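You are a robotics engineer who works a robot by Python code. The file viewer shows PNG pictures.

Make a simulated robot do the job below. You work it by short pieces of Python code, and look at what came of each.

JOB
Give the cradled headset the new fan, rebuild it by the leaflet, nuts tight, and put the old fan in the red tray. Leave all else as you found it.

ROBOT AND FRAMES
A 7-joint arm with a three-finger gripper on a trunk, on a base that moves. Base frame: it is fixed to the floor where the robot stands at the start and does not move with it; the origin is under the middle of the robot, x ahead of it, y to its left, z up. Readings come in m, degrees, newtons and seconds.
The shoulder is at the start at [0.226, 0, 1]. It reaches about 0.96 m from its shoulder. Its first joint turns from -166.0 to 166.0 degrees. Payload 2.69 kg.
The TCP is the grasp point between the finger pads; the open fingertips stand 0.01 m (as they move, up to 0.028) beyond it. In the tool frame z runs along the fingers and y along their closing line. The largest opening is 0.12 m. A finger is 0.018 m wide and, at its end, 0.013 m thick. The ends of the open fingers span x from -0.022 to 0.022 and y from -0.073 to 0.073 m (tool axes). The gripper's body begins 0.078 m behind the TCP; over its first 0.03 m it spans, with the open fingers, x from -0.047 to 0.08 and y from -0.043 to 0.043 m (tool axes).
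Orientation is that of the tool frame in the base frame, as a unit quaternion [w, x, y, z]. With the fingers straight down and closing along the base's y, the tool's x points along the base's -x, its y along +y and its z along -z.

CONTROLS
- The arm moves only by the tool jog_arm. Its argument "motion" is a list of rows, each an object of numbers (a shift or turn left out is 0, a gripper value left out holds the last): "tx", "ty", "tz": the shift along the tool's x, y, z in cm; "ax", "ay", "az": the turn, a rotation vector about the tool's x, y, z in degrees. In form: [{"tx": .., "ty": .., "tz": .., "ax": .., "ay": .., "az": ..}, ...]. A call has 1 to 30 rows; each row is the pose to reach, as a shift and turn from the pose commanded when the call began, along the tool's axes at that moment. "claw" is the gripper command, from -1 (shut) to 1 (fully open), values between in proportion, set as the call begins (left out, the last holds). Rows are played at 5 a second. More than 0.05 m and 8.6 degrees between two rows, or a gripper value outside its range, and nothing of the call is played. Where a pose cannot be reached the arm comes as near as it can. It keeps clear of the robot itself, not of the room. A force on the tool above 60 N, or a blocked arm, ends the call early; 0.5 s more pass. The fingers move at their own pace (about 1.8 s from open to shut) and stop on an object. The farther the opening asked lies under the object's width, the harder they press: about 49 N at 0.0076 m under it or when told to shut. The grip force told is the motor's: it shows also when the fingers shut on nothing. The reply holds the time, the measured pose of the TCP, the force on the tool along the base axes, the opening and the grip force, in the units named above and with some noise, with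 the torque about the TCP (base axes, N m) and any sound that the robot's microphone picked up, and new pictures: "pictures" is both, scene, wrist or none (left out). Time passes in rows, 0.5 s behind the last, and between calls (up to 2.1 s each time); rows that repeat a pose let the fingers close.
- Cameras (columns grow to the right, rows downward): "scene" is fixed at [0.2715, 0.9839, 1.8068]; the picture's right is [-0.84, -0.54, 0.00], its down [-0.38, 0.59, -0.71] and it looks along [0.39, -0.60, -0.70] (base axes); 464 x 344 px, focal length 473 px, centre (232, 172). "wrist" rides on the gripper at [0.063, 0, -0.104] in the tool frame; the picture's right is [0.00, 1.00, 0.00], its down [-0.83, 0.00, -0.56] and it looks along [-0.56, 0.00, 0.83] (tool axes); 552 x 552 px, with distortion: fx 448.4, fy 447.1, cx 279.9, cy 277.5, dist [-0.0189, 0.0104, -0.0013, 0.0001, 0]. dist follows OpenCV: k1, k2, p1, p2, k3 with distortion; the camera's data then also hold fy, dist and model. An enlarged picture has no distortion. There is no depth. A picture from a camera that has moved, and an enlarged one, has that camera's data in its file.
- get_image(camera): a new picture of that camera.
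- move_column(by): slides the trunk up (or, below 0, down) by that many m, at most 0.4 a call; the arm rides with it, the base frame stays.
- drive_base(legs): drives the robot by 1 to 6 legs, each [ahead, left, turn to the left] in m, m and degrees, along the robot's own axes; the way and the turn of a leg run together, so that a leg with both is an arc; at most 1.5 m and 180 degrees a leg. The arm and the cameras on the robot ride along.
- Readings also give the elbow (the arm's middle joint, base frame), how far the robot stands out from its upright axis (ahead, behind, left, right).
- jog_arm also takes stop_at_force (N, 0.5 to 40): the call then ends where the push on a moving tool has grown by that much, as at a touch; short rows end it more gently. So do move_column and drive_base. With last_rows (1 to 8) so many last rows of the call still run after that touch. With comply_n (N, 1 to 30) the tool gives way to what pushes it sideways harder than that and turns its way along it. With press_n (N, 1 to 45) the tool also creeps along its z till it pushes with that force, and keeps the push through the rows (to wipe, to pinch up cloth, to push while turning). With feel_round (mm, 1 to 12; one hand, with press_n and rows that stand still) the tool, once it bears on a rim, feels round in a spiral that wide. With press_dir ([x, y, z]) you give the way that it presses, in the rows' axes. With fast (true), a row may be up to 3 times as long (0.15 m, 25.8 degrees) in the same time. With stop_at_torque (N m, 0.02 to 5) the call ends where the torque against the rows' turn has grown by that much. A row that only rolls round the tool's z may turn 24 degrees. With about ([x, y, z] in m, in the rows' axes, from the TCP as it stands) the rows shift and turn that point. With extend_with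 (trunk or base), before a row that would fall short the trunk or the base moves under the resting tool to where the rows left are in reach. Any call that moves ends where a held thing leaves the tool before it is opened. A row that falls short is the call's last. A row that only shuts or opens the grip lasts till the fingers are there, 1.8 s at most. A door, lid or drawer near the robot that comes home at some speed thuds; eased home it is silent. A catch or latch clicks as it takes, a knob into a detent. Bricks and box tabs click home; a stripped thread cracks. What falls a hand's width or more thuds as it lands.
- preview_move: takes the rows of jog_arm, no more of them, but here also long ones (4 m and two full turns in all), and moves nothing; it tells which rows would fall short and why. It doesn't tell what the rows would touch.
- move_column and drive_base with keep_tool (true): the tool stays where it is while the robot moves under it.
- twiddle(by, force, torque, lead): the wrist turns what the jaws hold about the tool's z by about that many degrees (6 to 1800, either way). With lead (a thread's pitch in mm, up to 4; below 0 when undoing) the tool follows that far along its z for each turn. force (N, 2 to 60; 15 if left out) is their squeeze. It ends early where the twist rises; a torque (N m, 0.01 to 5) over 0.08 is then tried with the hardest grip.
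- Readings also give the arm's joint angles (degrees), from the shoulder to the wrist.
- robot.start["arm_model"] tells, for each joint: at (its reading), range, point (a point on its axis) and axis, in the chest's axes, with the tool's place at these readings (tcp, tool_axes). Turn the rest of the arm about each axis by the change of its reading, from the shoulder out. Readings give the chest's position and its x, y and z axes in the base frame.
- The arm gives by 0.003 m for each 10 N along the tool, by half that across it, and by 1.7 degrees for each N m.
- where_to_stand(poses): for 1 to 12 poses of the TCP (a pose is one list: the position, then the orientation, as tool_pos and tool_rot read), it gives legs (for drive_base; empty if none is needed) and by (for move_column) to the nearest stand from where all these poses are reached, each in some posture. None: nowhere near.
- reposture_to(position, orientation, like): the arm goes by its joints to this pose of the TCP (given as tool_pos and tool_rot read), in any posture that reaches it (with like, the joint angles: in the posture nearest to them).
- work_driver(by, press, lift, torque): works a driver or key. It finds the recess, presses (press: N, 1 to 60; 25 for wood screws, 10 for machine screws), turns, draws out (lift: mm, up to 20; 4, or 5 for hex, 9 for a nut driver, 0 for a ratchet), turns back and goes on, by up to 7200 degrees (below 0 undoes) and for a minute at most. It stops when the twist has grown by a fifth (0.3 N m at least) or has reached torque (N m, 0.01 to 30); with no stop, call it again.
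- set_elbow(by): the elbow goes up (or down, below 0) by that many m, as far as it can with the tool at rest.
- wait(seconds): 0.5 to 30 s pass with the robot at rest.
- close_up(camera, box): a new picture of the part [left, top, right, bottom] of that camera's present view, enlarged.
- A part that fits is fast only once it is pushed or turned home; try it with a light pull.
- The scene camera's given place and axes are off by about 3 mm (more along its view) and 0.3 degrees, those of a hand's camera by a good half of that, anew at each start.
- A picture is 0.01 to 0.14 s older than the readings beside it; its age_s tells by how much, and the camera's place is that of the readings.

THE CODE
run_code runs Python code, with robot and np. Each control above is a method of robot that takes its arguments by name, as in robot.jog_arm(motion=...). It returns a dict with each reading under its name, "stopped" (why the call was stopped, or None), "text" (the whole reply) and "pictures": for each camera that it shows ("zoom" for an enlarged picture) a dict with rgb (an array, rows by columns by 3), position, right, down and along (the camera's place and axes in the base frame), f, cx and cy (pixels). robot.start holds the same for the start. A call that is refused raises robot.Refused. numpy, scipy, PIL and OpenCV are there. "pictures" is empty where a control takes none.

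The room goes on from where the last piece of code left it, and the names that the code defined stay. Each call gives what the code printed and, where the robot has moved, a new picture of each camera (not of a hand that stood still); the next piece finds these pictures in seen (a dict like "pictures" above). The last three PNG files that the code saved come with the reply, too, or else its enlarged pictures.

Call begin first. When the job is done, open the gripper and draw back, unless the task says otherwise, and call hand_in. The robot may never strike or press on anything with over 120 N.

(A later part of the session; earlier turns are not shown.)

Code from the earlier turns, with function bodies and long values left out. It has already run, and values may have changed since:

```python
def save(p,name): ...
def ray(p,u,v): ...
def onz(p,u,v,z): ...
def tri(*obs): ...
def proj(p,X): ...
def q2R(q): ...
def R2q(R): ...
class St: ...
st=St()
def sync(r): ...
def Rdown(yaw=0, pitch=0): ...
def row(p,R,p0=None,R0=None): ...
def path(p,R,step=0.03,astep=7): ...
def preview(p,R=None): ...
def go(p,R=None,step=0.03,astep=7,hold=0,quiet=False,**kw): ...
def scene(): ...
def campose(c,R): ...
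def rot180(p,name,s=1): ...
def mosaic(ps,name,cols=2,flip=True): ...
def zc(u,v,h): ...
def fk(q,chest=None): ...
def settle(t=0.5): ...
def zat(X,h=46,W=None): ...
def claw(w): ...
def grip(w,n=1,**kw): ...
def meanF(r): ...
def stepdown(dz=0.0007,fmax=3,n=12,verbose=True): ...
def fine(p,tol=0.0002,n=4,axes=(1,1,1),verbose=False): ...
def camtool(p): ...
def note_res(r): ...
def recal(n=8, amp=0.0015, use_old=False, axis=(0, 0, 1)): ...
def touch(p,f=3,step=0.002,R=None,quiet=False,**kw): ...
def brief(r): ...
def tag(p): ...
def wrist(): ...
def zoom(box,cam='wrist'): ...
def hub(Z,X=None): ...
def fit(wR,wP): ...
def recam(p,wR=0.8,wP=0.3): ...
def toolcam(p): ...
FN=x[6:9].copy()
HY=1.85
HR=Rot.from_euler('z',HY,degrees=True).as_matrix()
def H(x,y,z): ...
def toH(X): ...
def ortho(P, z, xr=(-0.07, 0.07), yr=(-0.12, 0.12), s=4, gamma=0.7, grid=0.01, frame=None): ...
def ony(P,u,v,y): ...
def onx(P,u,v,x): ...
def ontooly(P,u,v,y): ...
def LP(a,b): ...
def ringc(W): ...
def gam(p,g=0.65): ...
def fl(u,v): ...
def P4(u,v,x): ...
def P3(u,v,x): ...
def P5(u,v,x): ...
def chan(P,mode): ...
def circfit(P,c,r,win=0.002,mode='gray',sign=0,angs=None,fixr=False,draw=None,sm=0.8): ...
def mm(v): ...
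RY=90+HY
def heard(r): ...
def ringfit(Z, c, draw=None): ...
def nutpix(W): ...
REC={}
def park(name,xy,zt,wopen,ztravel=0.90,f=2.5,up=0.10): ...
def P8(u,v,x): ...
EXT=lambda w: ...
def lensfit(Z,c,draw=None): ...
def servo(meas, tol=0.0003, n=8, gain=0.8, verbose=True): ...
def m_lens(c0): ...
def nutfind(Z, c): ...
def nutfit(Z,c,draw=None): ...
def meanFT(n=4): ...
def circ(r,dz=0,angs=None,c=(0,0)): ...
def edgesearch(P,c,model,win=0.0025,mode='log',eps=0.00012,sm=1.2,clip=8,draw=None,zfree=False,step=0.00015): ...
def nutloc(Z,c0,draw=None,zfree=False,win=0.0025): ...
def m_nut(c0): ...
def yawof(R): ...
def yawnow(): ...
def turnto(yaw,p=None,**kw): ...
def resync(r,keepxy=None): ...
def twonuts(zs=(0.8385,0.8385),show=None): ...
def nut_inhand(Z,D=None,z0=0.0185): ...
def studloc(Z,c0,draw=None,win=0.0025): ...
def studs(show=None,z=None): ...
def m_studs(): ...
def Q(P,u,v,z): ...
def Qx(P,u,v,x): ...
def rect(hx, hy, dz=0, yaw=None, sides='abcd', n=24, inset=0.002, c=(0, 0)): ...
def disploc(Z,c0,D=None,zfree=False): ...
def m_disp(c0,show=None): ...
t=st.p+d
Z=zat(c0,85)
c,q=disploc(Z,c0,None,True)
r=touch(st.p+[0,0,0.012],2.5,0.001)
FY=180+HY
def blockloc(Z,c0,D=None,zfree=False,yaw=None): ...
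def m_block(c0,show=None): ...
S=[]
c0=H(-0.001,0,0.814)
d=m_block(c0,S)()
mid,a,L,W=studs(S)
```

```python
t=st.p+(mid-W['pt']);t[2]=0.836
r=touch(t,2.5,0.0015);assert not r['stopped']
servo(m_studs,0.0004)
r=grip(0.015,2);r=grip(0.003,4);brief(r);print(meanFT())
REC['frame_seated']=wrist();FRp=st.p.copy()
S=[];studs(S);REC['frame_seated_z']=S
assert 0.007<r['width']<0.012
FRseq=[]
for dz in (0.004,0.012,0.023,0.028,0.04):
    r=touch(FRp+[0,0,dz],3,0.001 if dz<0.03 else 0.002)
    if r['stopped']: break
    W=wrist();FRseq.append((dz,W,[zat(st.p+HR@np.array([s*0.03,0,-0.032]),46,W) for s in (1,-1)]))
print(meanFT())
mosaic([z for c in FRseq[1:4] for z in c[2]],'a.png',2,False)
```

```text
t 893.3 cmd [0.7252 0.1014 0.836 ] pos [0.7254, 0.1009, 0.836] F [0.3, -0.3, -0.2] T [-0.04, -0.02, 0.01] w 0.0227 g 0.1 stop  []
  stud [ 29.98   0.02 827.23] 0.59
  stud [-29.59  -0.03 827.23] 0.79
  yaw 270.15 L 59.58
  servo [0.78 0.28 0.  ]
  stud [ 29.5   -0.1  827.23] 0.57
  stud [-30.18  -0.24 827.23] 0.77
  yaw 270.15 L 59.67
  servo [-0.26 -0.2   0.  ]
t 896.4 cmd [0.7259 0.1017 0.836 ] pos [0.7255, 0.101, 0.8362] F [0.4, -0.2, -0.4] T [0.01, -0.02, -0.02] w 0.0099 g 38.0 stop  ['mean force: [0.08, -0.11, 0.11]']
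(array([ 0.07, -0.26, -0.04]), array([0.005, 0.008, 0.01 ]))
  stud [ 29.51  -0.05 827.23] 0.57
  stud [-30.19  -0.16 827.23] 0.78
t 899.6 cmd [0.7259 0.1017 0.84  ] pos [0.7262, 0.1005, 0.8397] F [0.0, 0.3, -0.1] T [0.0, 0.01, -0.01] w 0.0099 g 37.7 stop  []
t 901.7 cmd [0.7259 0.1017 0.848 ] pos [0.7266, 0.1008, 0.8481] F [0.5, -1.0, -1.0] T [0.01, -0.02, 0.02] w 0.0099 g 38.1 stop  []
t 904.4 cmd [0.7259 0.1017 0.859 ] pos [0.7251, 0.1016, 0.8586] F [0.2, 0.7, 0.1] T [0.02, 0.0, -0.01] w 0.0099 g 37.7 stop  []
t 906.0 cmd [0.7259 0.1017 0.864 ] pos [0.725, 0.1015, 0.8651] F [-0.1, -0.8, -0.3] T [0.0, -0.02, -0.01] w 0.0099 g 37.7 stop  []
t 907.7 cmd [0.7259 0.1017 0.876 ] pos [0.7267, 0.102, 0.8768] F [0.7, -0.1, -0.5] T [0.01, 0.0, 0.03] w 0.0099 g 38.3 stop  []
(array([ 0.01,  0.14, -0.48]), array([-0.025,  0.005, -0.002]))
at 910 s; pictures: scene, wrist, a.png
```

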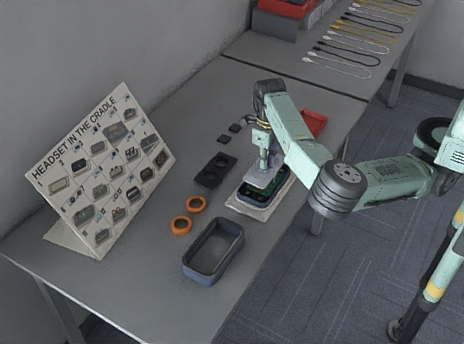

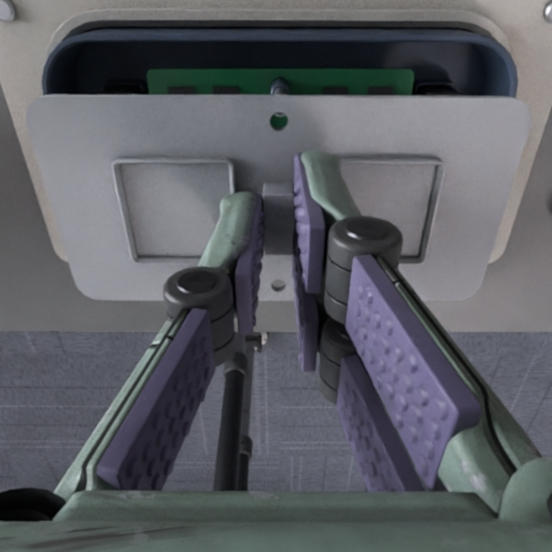

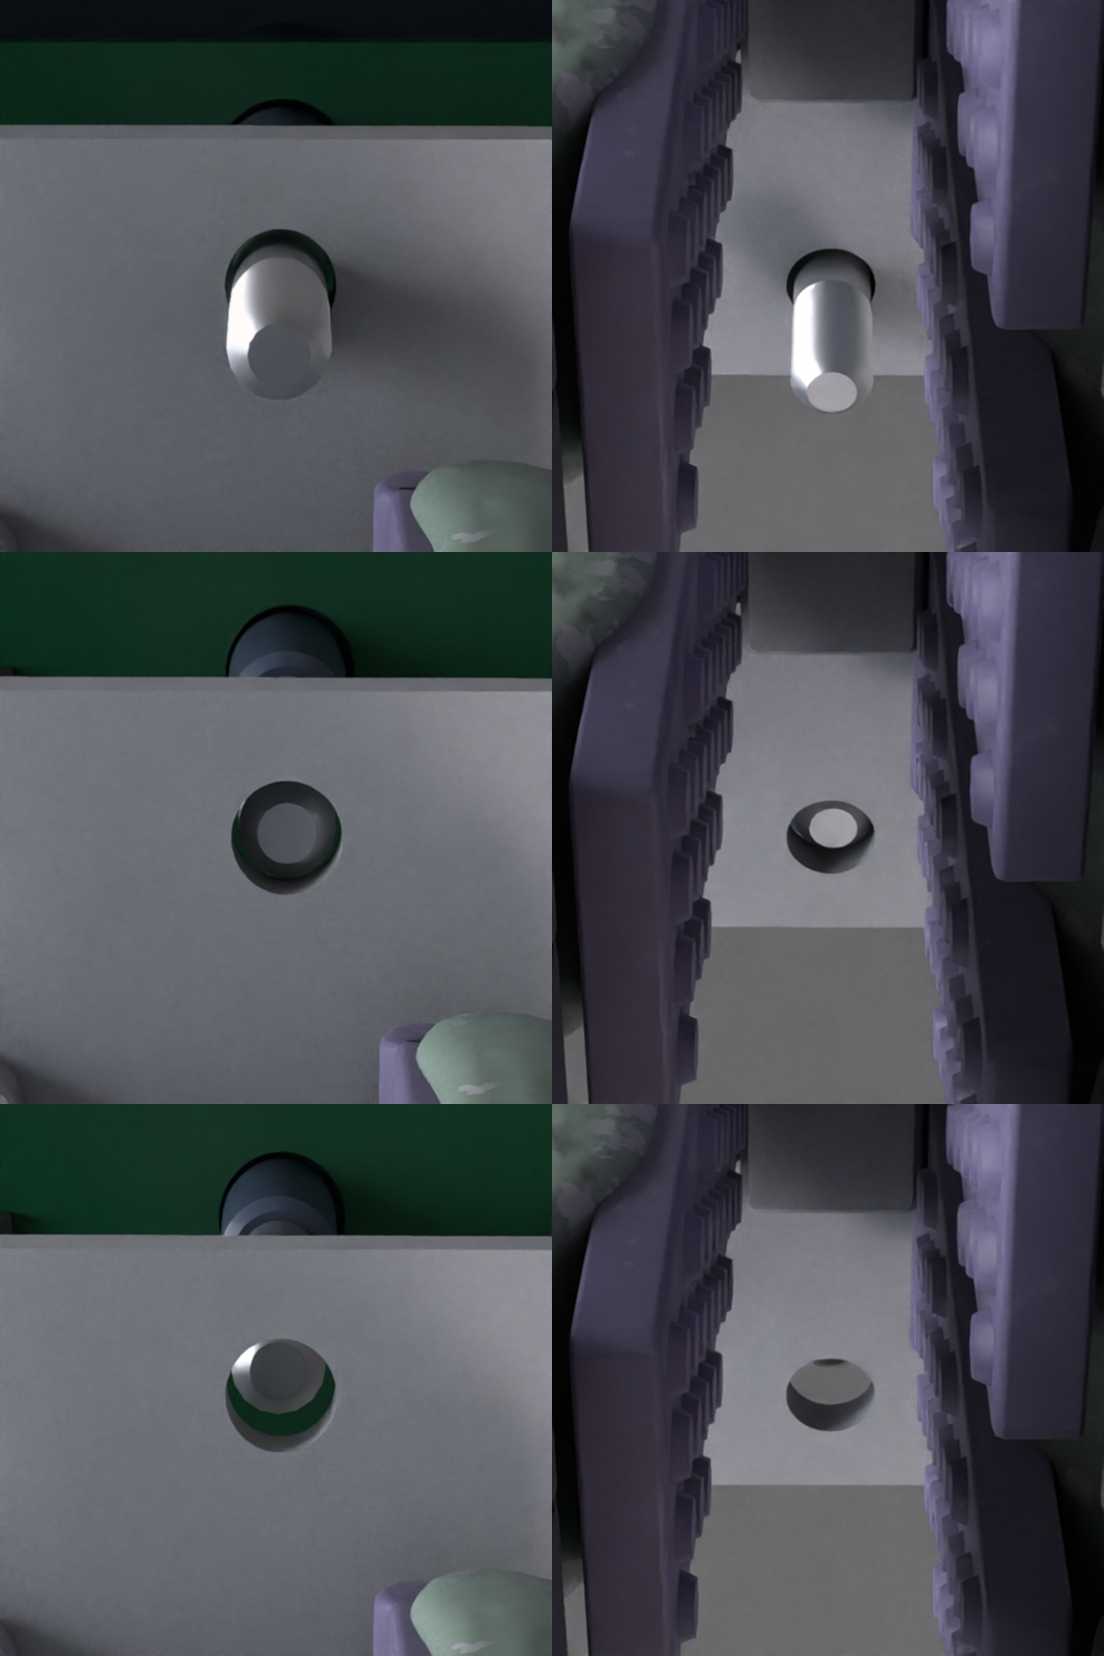

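```python
go(st.p+[0,0,0.03],quiet=True)
go([0.865,-0.055,0.905],quiet=True);go([0.865,-0.055,0.83],quiet=True)
r=touch([0.865,-0.055,0.803],2.5,0.002);assert not r['stopped']
ok=park('frame',(0.865,-0.055),0.795,0.022,ztravel=0.803)
go(st.p+[0,0,0.01],quiet=True);grip(0.12)
BV=[]
for yaw in (180,90,0):
    R=Rdown(yaw+HY)
    turnto(yaw+HY,H(0,0,0.875)+R[:,0]*0.01+[0,0,0.0],hold=2)
    BV.append(wrist())
mosaic([REC['frame_open'],REC['frame_above']],'a.png',2,False)
mosaic([ortho(W,0.787,gamma=0.55) for W in (BV[0],BV[2])],'b.png',1,False)
```

```text
t 916.8 cmd [ 0.865 -0.055  0.803] pos [0.8637, -0.0554, 0.8033] F [-0.5, 0.4, -0.8] T [-0.05, -0.02, 0.0] w 0.0099 g 37.7 stop  []
t 920.7 cmd [ 0.865  -0.055   0.7955] pos [0.864, -0.0555, 0.7955] F [0.3, -0.1, -0.5] T [0.03, -0.04, 0.01] w 0.0099 g 38.0 stop stopped in row 14: the force on the tool changed by as much as was ask []
rest [-0.36  0.49  0.17] [0.864, -0.0555, 0.7955]
at 935 s; pictures: scene, wrist, a.png, b.png
```

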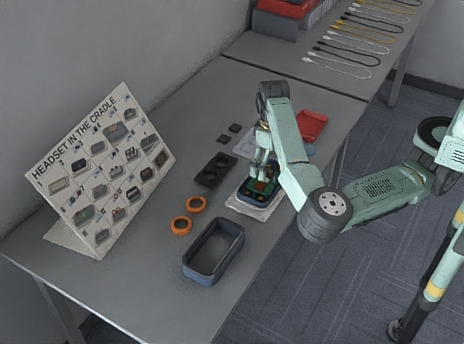

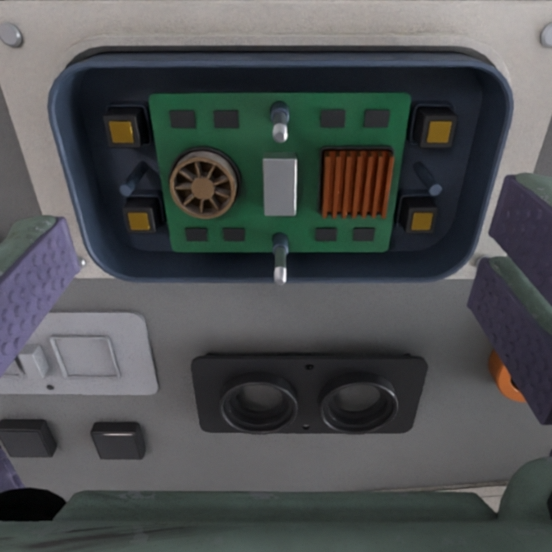

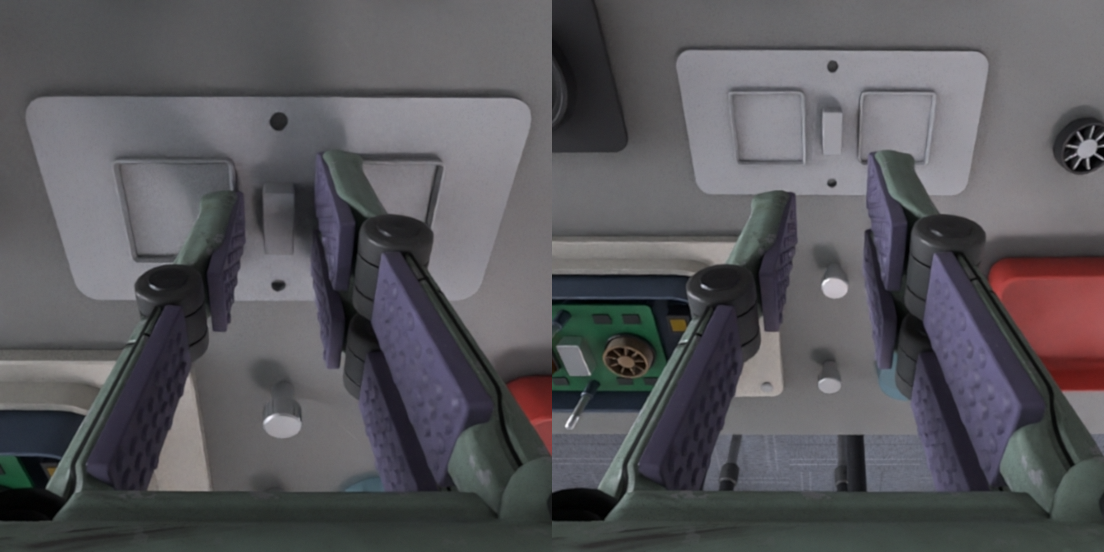

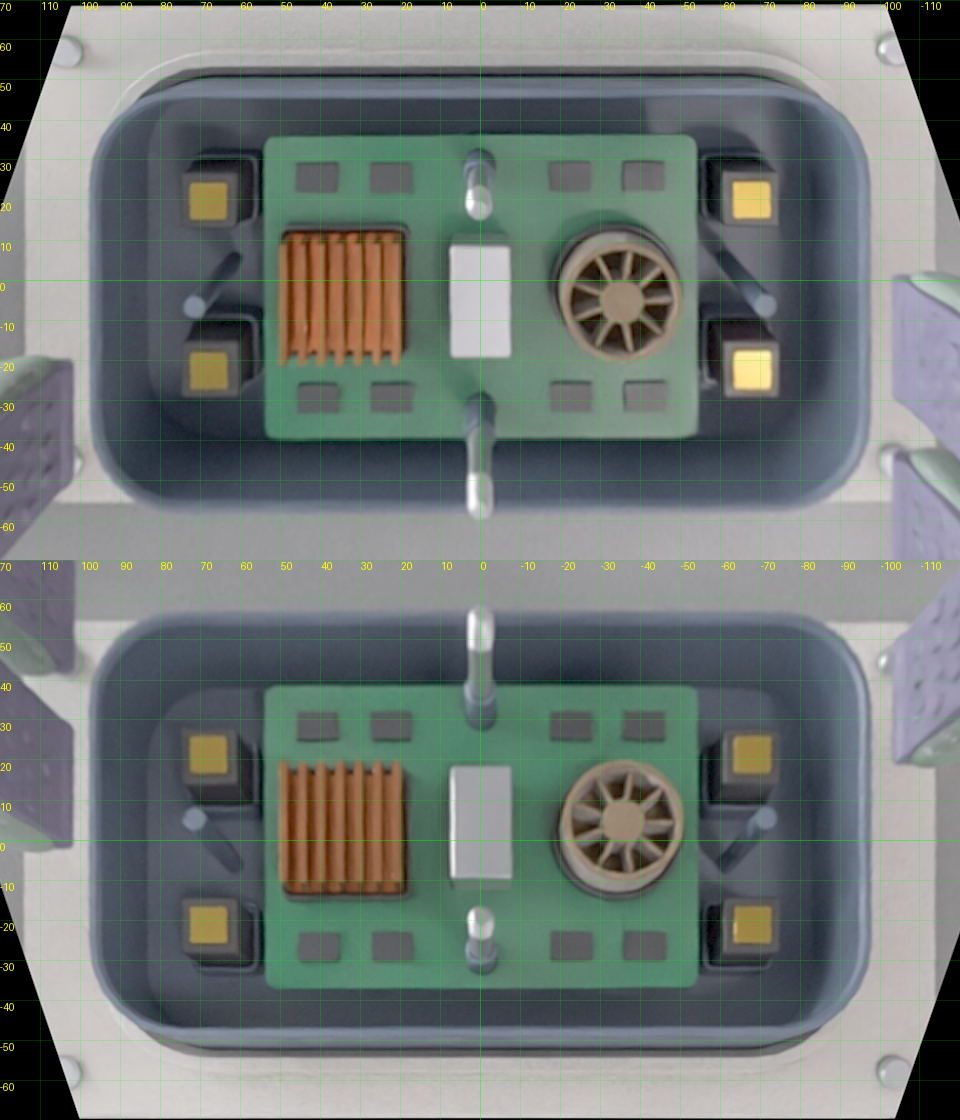

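```python
OF=H(-0.0005,-0.033,0.797)
OZ=[]
for yaw,off in ((0,0.06),(90,0.06),(180,0.06)):
    R=Rdown(yaw+HY)
    turnto(yaw+HY,H(0,-0.033,0.865)+R[:,0]*off,hold=2)
    OZ.append(zat(OF,46))
mosaic([gam(z) for z in OZ],'a.png',3,False)
```

```text
at 943 s; pictures: scene, wrist, a.png
```

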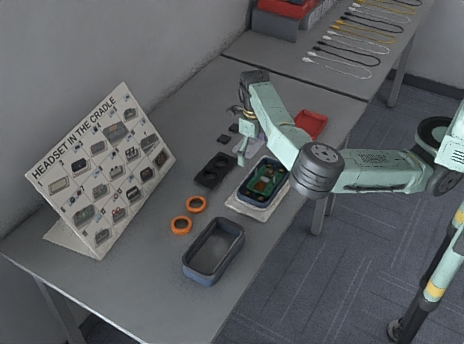

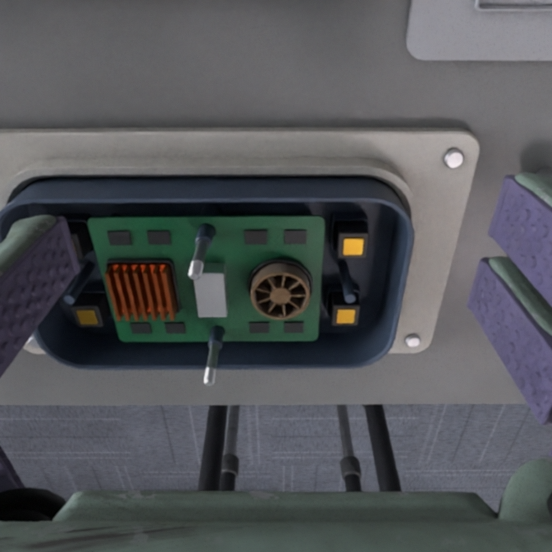

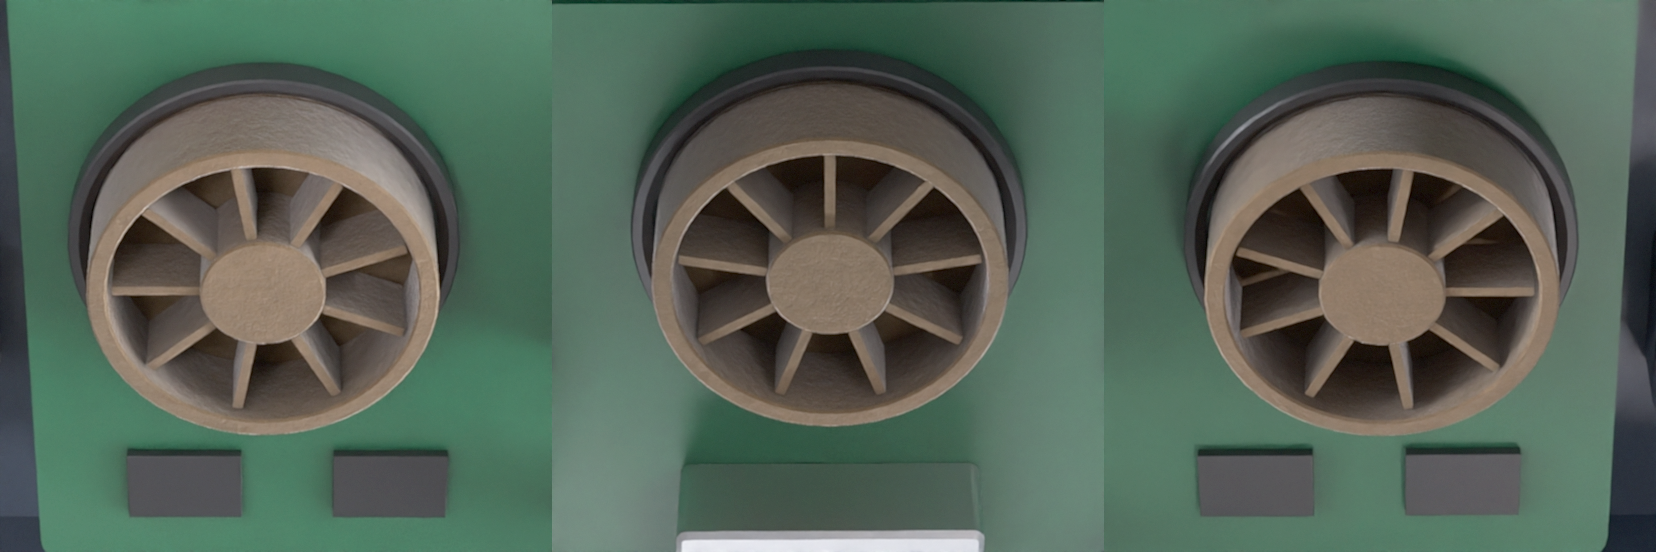

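```python
X,e=tri((OZ[0],263,292),(OZ[1],830-552,284),(OZ[2],1382-1104,294));print('hub',mm(toH(X)),e)
OF=X
# seat: near foot and widest points
for Z,(u0,ul,ur,vf,vt,vw) in zip((OZ[0],OZ[2]),((264,68,460,62,80,232),(279,80,475,61,79,232))):
    o,d=ray(Z,u0,vf);sg=np.sign(toH(o)[0])
    rr=np.linalg.norm(onz(Z,ul,vw,0.789)-onz(Z,ur,vw,0.789))/2
    print('seat r',mm(rr),'foot',mm(onx(Z,u0,vf,toH(X)[0]+sg*rr)),'top',mm(onx(Z,u0,vt,toH(X)[0]+sg*rr)))
def fanloc(Z,c0,D=None,zfree=False):
    d=Z['position']-c0;a0=np.degrees(np.arctan2(d[1],d[0]))
    return edgesearch(Z,c0,[circ(0.0049,0,np.arange(0,360,8)),circ(0.0123,0.0002,np.arange(0,360,6)),circ(0.0138,0,a0+180+np.arange(-80,81,4))],draw=D,zfree=zfree,clip=6)
def m_fan(c0,show=None):
    def f():
        Z=zat(c0,66);D=Z['rgb'].copy();c,q=fanloc(Z,c0,D);d=c-Z['pt'];d[2]=0
        if show is not None: show.append(dict(rgb=D))
        if q<0.35: raise Exception('bad fit %s'%q)
        return d
    return f
turnto(RY,np.array([OF[0],OF[1],0.865]));grip(0.038)
go([OF[0],OF[1],0.842],hold=2,quiet=True)
S=[];d=m_fan(OF,S)();print(mm(d));mosaic(S,'a.png',1,False)
```

```text
hub [ -0.57 -33.69 799.45] [0.32, 0.09, 0.34]
seat r 16.25 foot [-16.83 -33.97 791.  ] top [-16.83 -33.97 793.7 ]
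seat r 16.38 foot [ 15.8  -33.49 790.91] top [ 15.8  -33.47 793.58]
[0.1  0.76 0.  ]
at 948 s; pictures: scene, wrist, a.png
```

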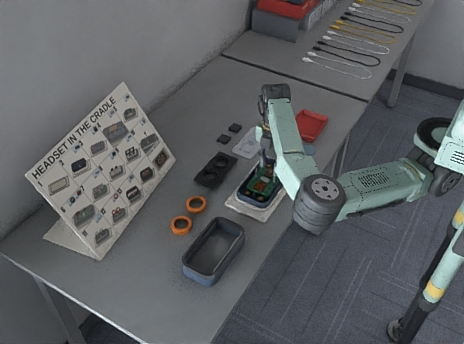

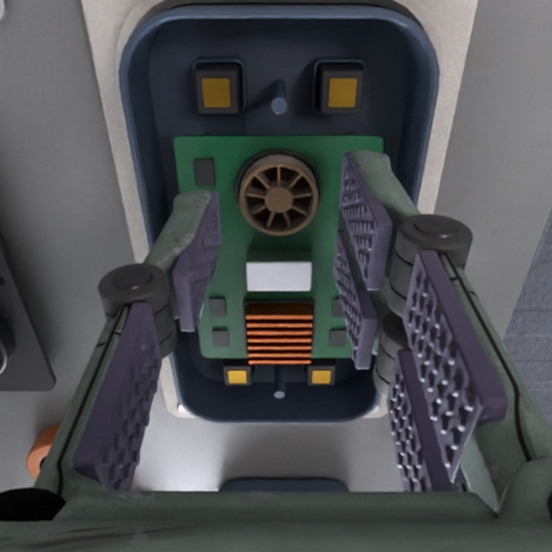

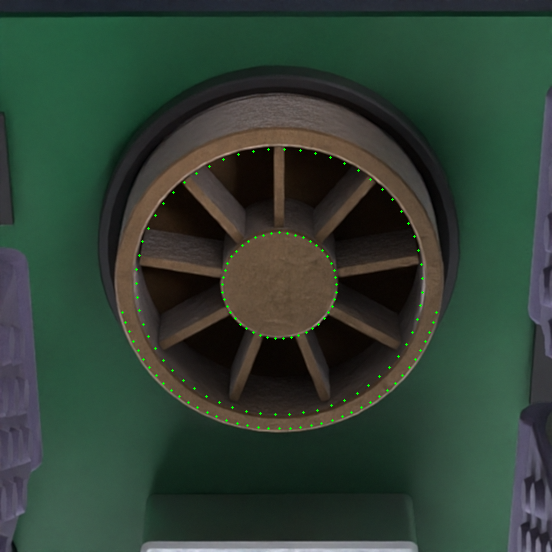

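```python
def fanloc(Z,c0,D=None,zfree=False):
    d=Z['position']-c0;a0=np.degrees(np.arctan2(d[1],d[0]))
    return edgesearch(Z,c0,[circ(0.0049,0,np.arange(0,360,8)),circ(0.0125,0.0002,np.arange(0,360,6)),circ(0.014,0,a0+180+np.arange(-80,81,4))],draw=D,zfree=zfree,clip=6)
t=st.p+d;t[2]=0.8228
r=touch(t,2.5,0.0015);assert not r['stopped']
servo(m_fan(OF,S),0.0004)
Z=zat(OF,66);c,q=fanloc(Z,OF,None,True);print('free z',mm(c-Z['pt']),q)
r=grip(0.033,2);r=grip(0.0235,4);brief(r)
REC['ofan_seated']=wrist();REC['ofan_seated_z']=zoom([200,130,360,290]);OFp=st.p.copy()
assert 0.025<r['width']<0.0295
for i in range(5):
    r=go(st.p+[0,0,0.001],hold=3,quiet=True);print(mm(toH(st.p)),meanF(r),r['width'],heard(r))
Z=zoom([200,130,360,290])
mosaic([REC['ofan_seated_z'],Z],'a.png',2,False)
```

```text
t 951.0 cmd [0.7264 0.0687 0.8228] pos [0.7253, 0.0684, 0.8209] F [0.4, 0.2, -0.4] T [0.01, 0.04, 0.0] w 0.0379 g 0.1 stop  []
  servo [ 0.48 -0.53  0.  ]
  servo [0.37 0.18 0.  ]
free z [  0.27  -0.45 -22.15] 0.9625897407531738
t 953.7 cmd [0.7268 0.0683 0.8228] pos [0.7272, 0.0674, 0.8227] F [-0.1, 0.6, 0.2] T [-0.03, 0.01, -0.02] w 0.0267 g 15.2 stop  ['mean force: [-0.04, -0.07, 0.1]']
[ -0.06 -33.36 823.8 ] [-0.37 -0.11 -0.01] 0.0267 []
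[ -0.06 -33.36 824.8 ] [-0.17 -0.21  0.23] 0.0267 []
[ -0.06 -33.36 825.8 ] [-0.04 -0.06  0.07] 0.0267 []
[ -0.06 -33.36 826.8 ] [ 0.09  0.04 -0.2 ] 0.0267 []
[ -0.06 -33.36 827.8 ] [-0.31 -0.23 -0.11] 0.0267 []
at 958 s; pictures: scene, wrist, a.png
```

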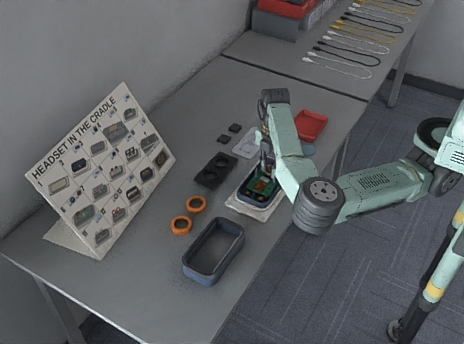

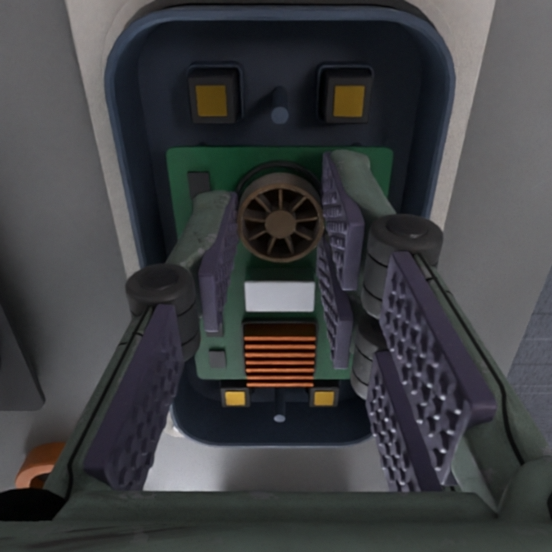

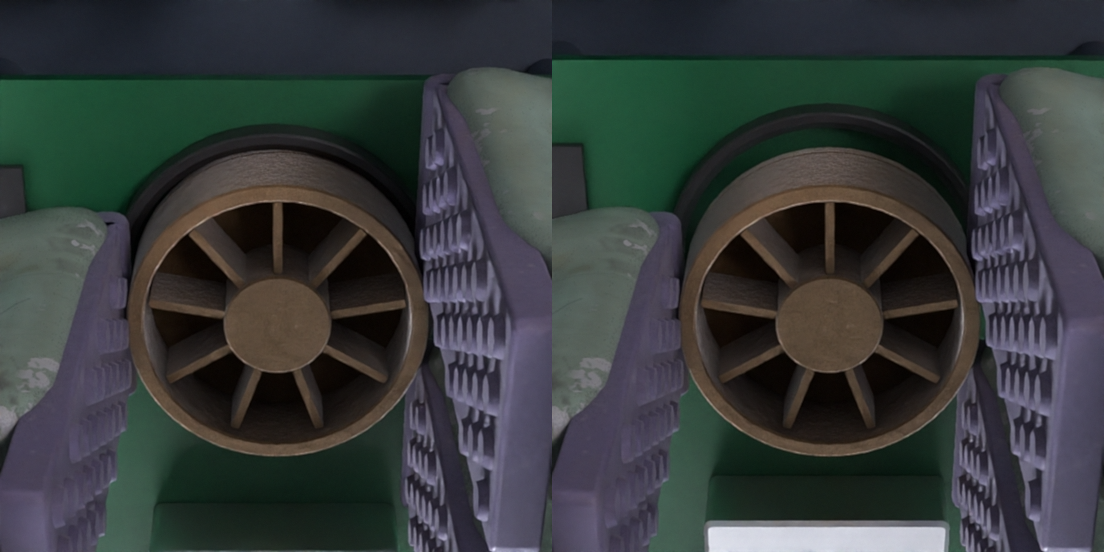

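```python
REC['ofan_up5']=wrist();REC['ofan_up5_z']=Z
r=touch(st.p+[0,0,0.02],2.5,0.002)
go([st.p[0],st.p[1],0.90],quiet=True)
ok=park('ofan',(0.85,-0.255),0.7928,0.038)
go([FN[0],FN[1],0.86],quiet=True)
go([FN[0],FN[1],0.812],hold=2,quiet=True)
S=[];d=m_fan(FN,S)();print(mm(d))
t=st.p+d;t[2]=0.7925
r=touch(t,2.5,0.0015);assert not r['stopped']
servo(m_fan(FN,S),0.0004)
Z=zat(FN,66);c,q=fanloc(Z,FN,None,True);print('free z',mm(c-Z['pt']),q)
mosaic([REC['ofan_open'],gam(S[-1])],'a.png',2,False)
```

```text
t 960.8 cmd [0.7268 0.0683 0.8478] pos [0.7263, 0.0676, 0.8472] F [-0.3, 0.0, 0.4] T [0.04, -0.01, -0.03] w 0.0267 g 14.6 stop  []
t 969.7 cmd [ 0.85   -0.255   0.7922] pos [0.8496, -0.2548, 0.7922] F [-0.5, 0.3, -0.1] T [-0.03, -0.02, 0.01] w 0.0267 g 15.0 stop stopped in row 15: the force on the tool changed by as much as was ask []
rest [-0.33 -0.08  0.17] [0.8496, -0.2548, 0.7922]
[2.16 0.37 0.  ]
t 978.2 cmd [ 0.862  -0.1891  0.7925] pos [0.8614, -0.1885, 0.7919] F [0.8, 0.2, -0.5] T [-0.02, 0.0, 0.02] w 0.0381 g 0.0 stop  []
  servo [-1.19 -0.59  0.  ]
  servo [-0.09  0.14  0.  ]
free z [ -0.09   0.12 -22.65] 0.9787596464157104
at 979 s; pictures: scene, wrist, a.png
```

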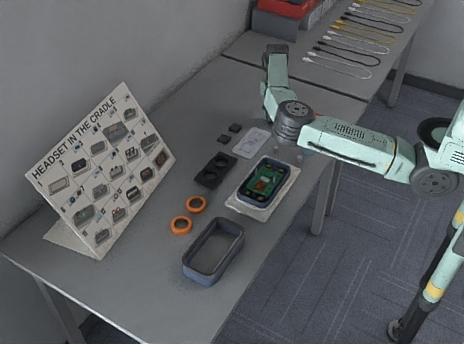

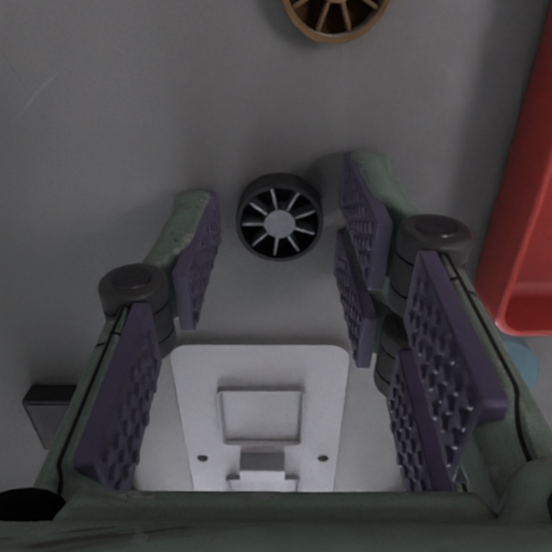

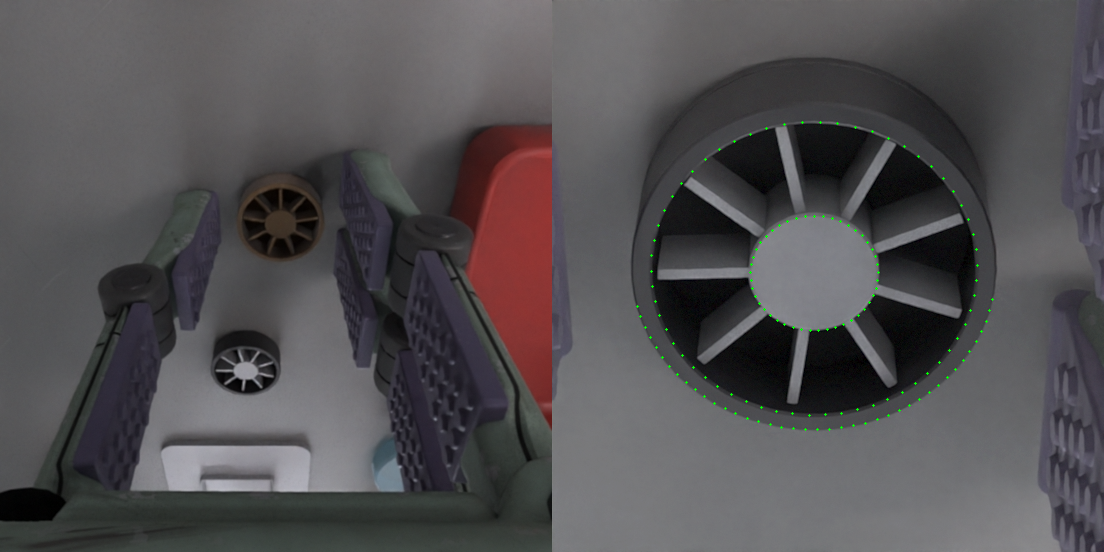

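```python
r=grip(0.033,2);r=grip(0.0235,4);brief(r)
assert 0.025<r['width']<0.0295
go(st.p+[0,0,0.02],step=0.005,quiet=True)
go(st.p+[0,0,0.09],quiet=True)
def inhand(loc,z0,box=(200,130,360,290),zfree=True):
    # position of the held thing from the TCP, in base axes
    Z=zoom(box);D=Z['rgb'].copy();c,q=loc(Z,Z['pt']+[0,0,-z0],D,zfree);return c-Z['pt'],q,dict(rgb=D)
fh,q,D1=inhand(fanloc,0.0226);print('new fan in hand',mm(HR.T@fh),q)
Zo=REC['ofan_up5_z'];c,q=fanloc(Zo,Zo['pt']+[0,0,-0.0225],None,True);print('old fan in hand',mm(HR.T@(c-Zo['pt'])),q)
go(H(0,-0.033,0.90),quiet=True)
go(H(0,0.0,0.865),hold=2,quiet=True)
SEAT=H(-0.0003,-0.0335,0.790)
Z=zat(SEAT,56)
mosaic([D1,gam(Z)],'a.png',2,False)
save(ortho(Z,0.790,(-0.022,0.022),(-0.056,-0.012),s=16,grid=0.005),'b.png')
```

```text
t 981.3 cmd [ 0.8609 -0.1897  0.7925] pos [0.8597, -0.1897, 0.7929] F [-0.5, -0.1, -0.2] T [-0.01, 0.0, 0.01] w 0.0273 g 14.8 stop  ['mean force: [0.11, 0.0, 0.35]']
new fan in hand [ -0.33   0.05 -22.66] 0.9772127866744995
old fan in hand [ -0.33  -0.03 -22.32] 0.9614623785018921
at 987 s; pictures: scene, wrist, a.png, b.png
```

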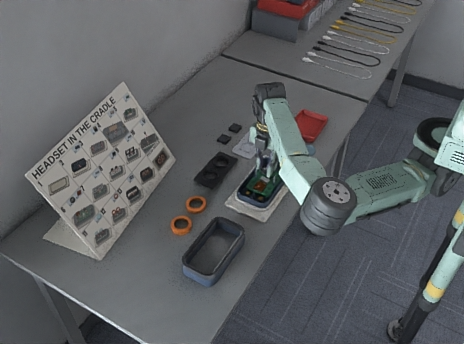

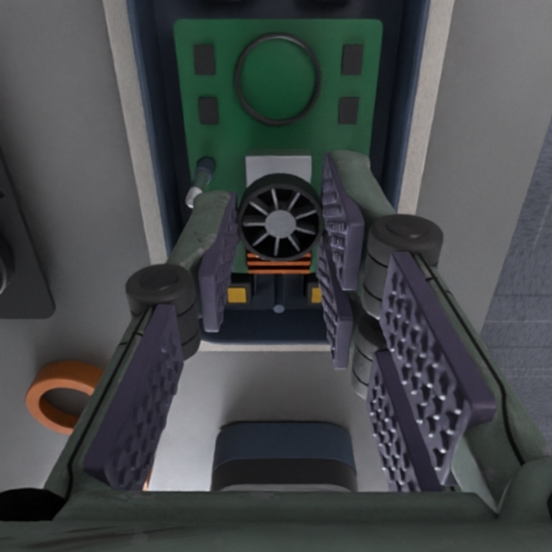

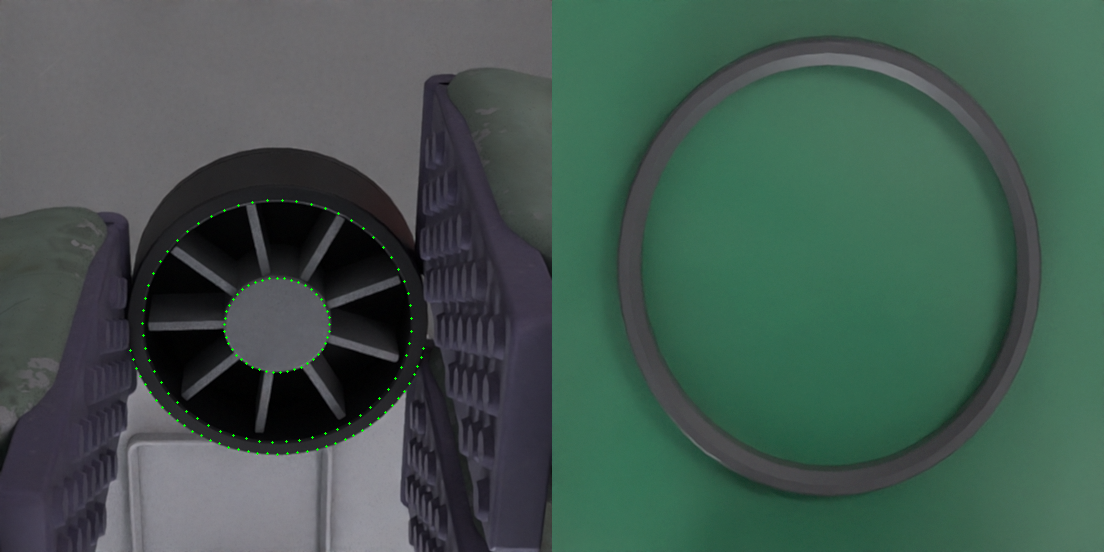

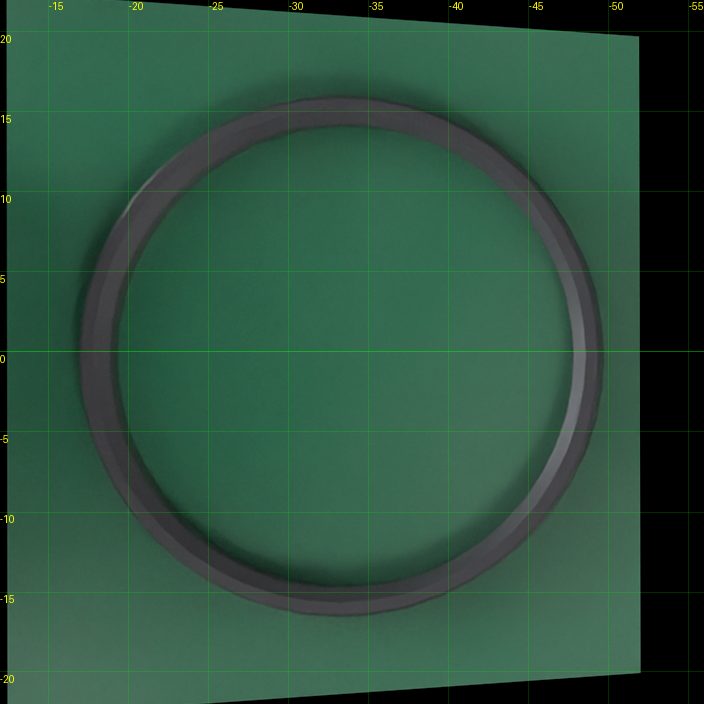

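```python
def chan(P,mode):
    im=P['rgb'].astype(np.float32)
    if mode=='rb': return im[...,0]-im[...,2]
    if mode=='log': return 60*np.log(im.mean(2)+8)
    if mode=='green': return 60*np.log((im[...,1]+8)/(im[...,0]+8))
    return im.mean(2)
def seatloc(Z,c0,D=None):
    d=Z['position']-c0;a0=np.degrees(np.arctan2(d[1],d[0]))
    return edgesearch(Z,c0,[circ(0.0162,0,a0+np.arange(-55,56,2))],mode='green',draw=D,win=0.0015,clip=8)
D=Zo['rgb'].copy();c,q=seatloc(Zo,SEAT,D);print('ref seat',mm(HR.T@(c-Zo['pt'])),q);Dref=dict(rgb=D)
def m_seat(show=None):
    def f():
        Z=zoom([200,130,360,290]);D=Z['rgb'].copy();c,q=seatloc(Z,SEAT,D);d=c-Z['pt']-fh;d[2]=0
        if show is not None: show.append(dict(rgb=D))
        if q<0.4: raise Exception('bad fit %s'%q)
        return d
    return f
go(H(0,-0.0333,0.865),quiet=True)
go(H(0,-0.0333,0.84),hold=1,quiet=True)
r=touch(H(0,-0.0333,0.8285),2.5,0.0015);assert not r['stopped']
S=[];servo(m_seat(S),0.0003)
mosaic([gam(Dref),gam(S[-1])],'a.png',2,False)
```

```text
ref seat [ -0.16   0.31 -37.92] 0.9196059107780457
t 990.4 cmd [0.7269 0.0683 0.8285] pos [0.7257, 0.0678, 0.8281] F [0.2, -0.8, 0.2] T [0.01, 0.01, -0.04] w 0.0273 g 14.9 stop  []
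  servo [0.28 0.42 0.  ]
  servo [0.23 0.37 0.  ]
  servo [-0.12 -1.18  0.  ]
  servo [0.29 0.27 0.  ]
at 993 s; pictures: scene, wrist, a.png
```

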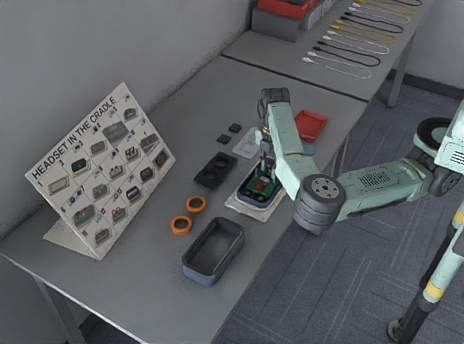

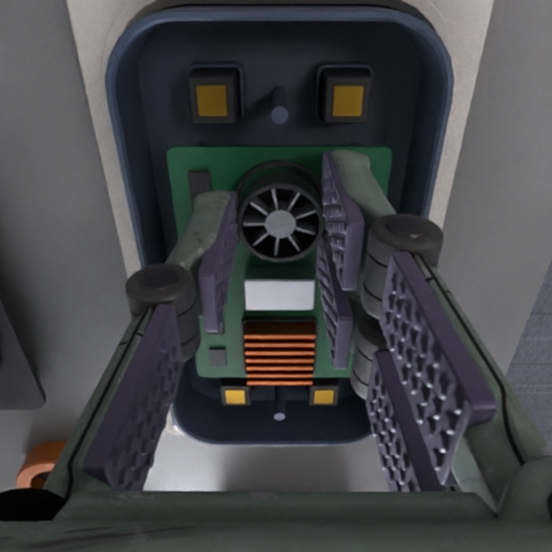

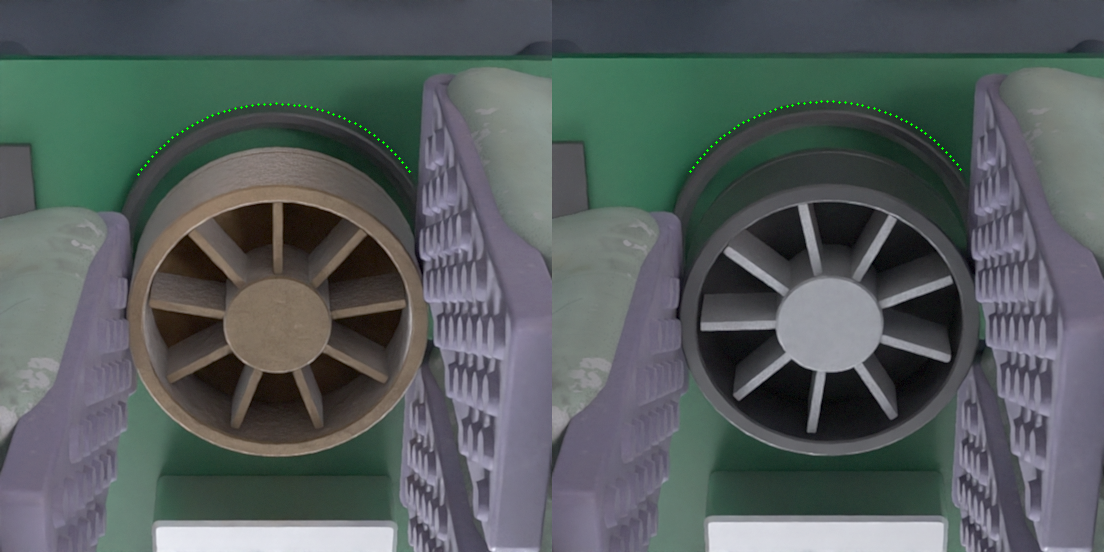

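```python
def lower(dz=0.0008,fmax=2.5,n=12,zmin=None,flat=6):
    for i in range(n):
        if zmin is not None and st.p[2]-dz<zmin: print('zmin');break
        r=go(st.p-[0,0,dz],hold=3,quiet=True);F=meanF(r)
        print('  z %.4f'%st.p[2],r['tool_pos'],F,r['wrist_torque'],heard(r))
        if F[2]>fmax or np.hypot(F[0],F[1])>flat: break
    return r
r=lower(0.001,2.5,9)
Z=zoom([200,130,360,290])
mosaic([gam(REC['ofan_seated_z']),gam(Z)],'a.png',2,False)
```

```text
z 0.8275 [0.7279, 0.0677, 0.8272] [-0.16 -0.13  0.03] [-0.04, 0.02, -0.01] []
  z 0.8265 [0.7247, 0.0673, 0.8253] [ 0.18  0.04 -0.07] [0.02, 0.03, -0.03] []
  z 0.8255 [0.7278, 0.0686, 0.8257] [0.   0.15 0.07] [0.0, 0.01, 0.01] []
  z 0.8245 [0.7278, 0.0688, 0.8248] [ 0.   -0.06 -0.06] [0.0, 0.0, 0.01] []
  z 0.8235 [0.7285, 0.0678, 0.8238] [-0.41 -0.05  1.14] [-0.01, 0.01, 0.0] []
  z 0.8225 [0.7275, 0.0675, 0.8215] [ 0.33 -0.08  0.06] [0.03, 0.0, -0.02] []
  z 0.8215 [0.7275, 0.0675, 0.8212] [0.29 0.43 1.95] [0.01, 0.0, -0.02] []
  z 0.8205 [0.7274, 0.0675, 0.821] [-0.02  0.2   4.76] [0.0, 0.06, -0.01] []
at 1000 s; pictures: scene, wrist, a.png
```

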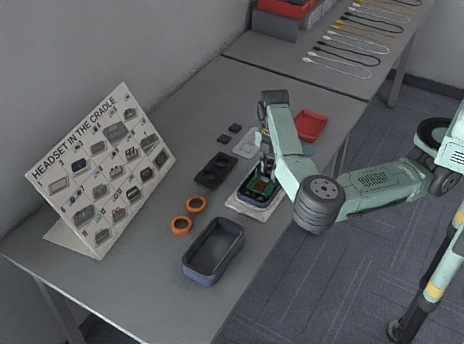

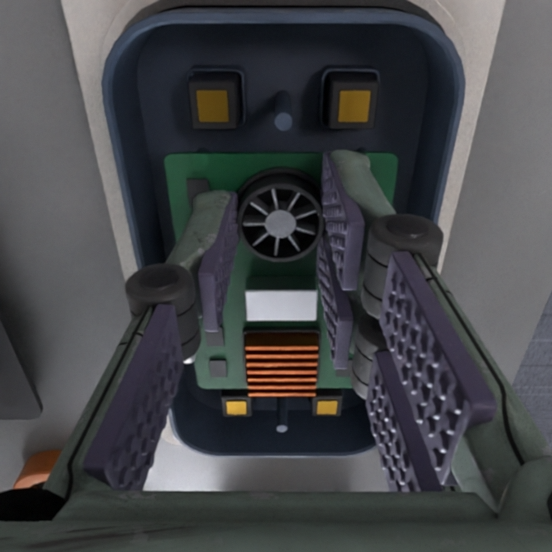

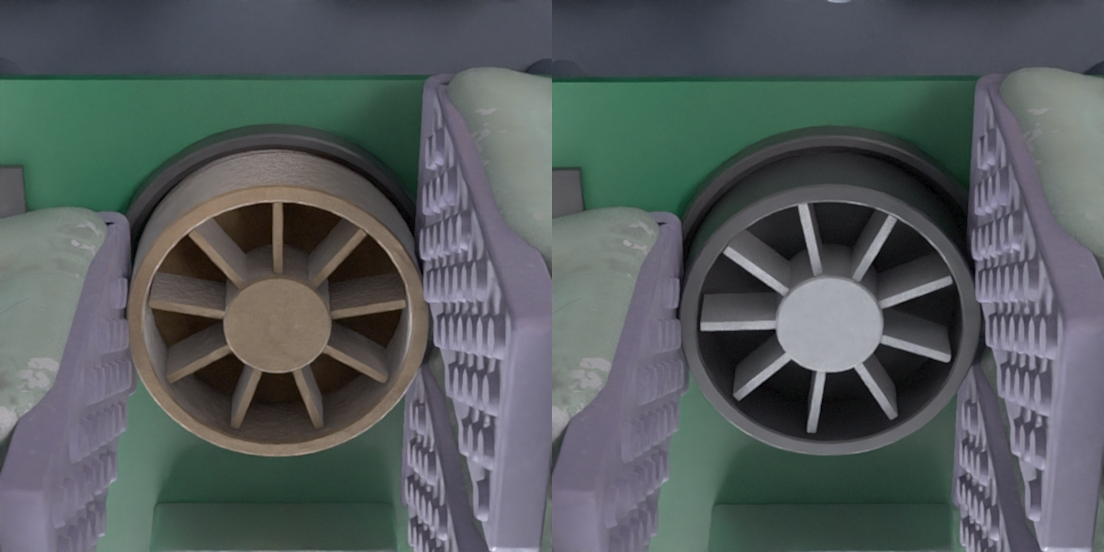

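```python
go(st.p+[0,0,0.001],hold=2,quiet=True)
r=grip(0.038,2);brief(r)
go(st.p+[0,0,0.02],step=0.005,quiet=True);go(st.p+[0,0,0.03],quiet=True)
grip(0.12)
NZ=[]
for yaw,off in ((0,0.06),(90,0.06),(180,0.06)):
    R=Rdown(yaw+HY)
    turnto(yaw+HY,H(0,-0.033,0.865)+R[:,0]*off,hold=2)
    NZ.append(zat(H(-0.0005,-0.033,0.797),46))
for ZZ in (OZ,NZ):
    out=[]
    for Z in ZZ:
        c,q=fanloc(Z,OF);s,q2=seatloc(Z,SEAT);out.append(mm(HR.T@(c-s))[:2])
    print(out)
mosaic([gam(z) for z in OZ+NZ],'a.png',3,False)
```

```text
t 1001.3 cmd [0.7272 0.068  0.8215] pos [0.7275, 0.0667, 0.8204] F [-0.4, 0.7, -0.5] T [-0.01, -0.03, 0.02] w 0.0381 g 0.1 stop  ['mean force: [-0.05, -0.18, 0.94]']
[array([-0.22,  0.  ]), array([ 0.03, -0.04]), array([-0.13, -0.13])]
[array([ 0.19, -0.24]), array([ 0.4 , -0.16]), array([ 0.28, -0.13])]
at 1016 s; pictures: scene, wrist, a.png
```

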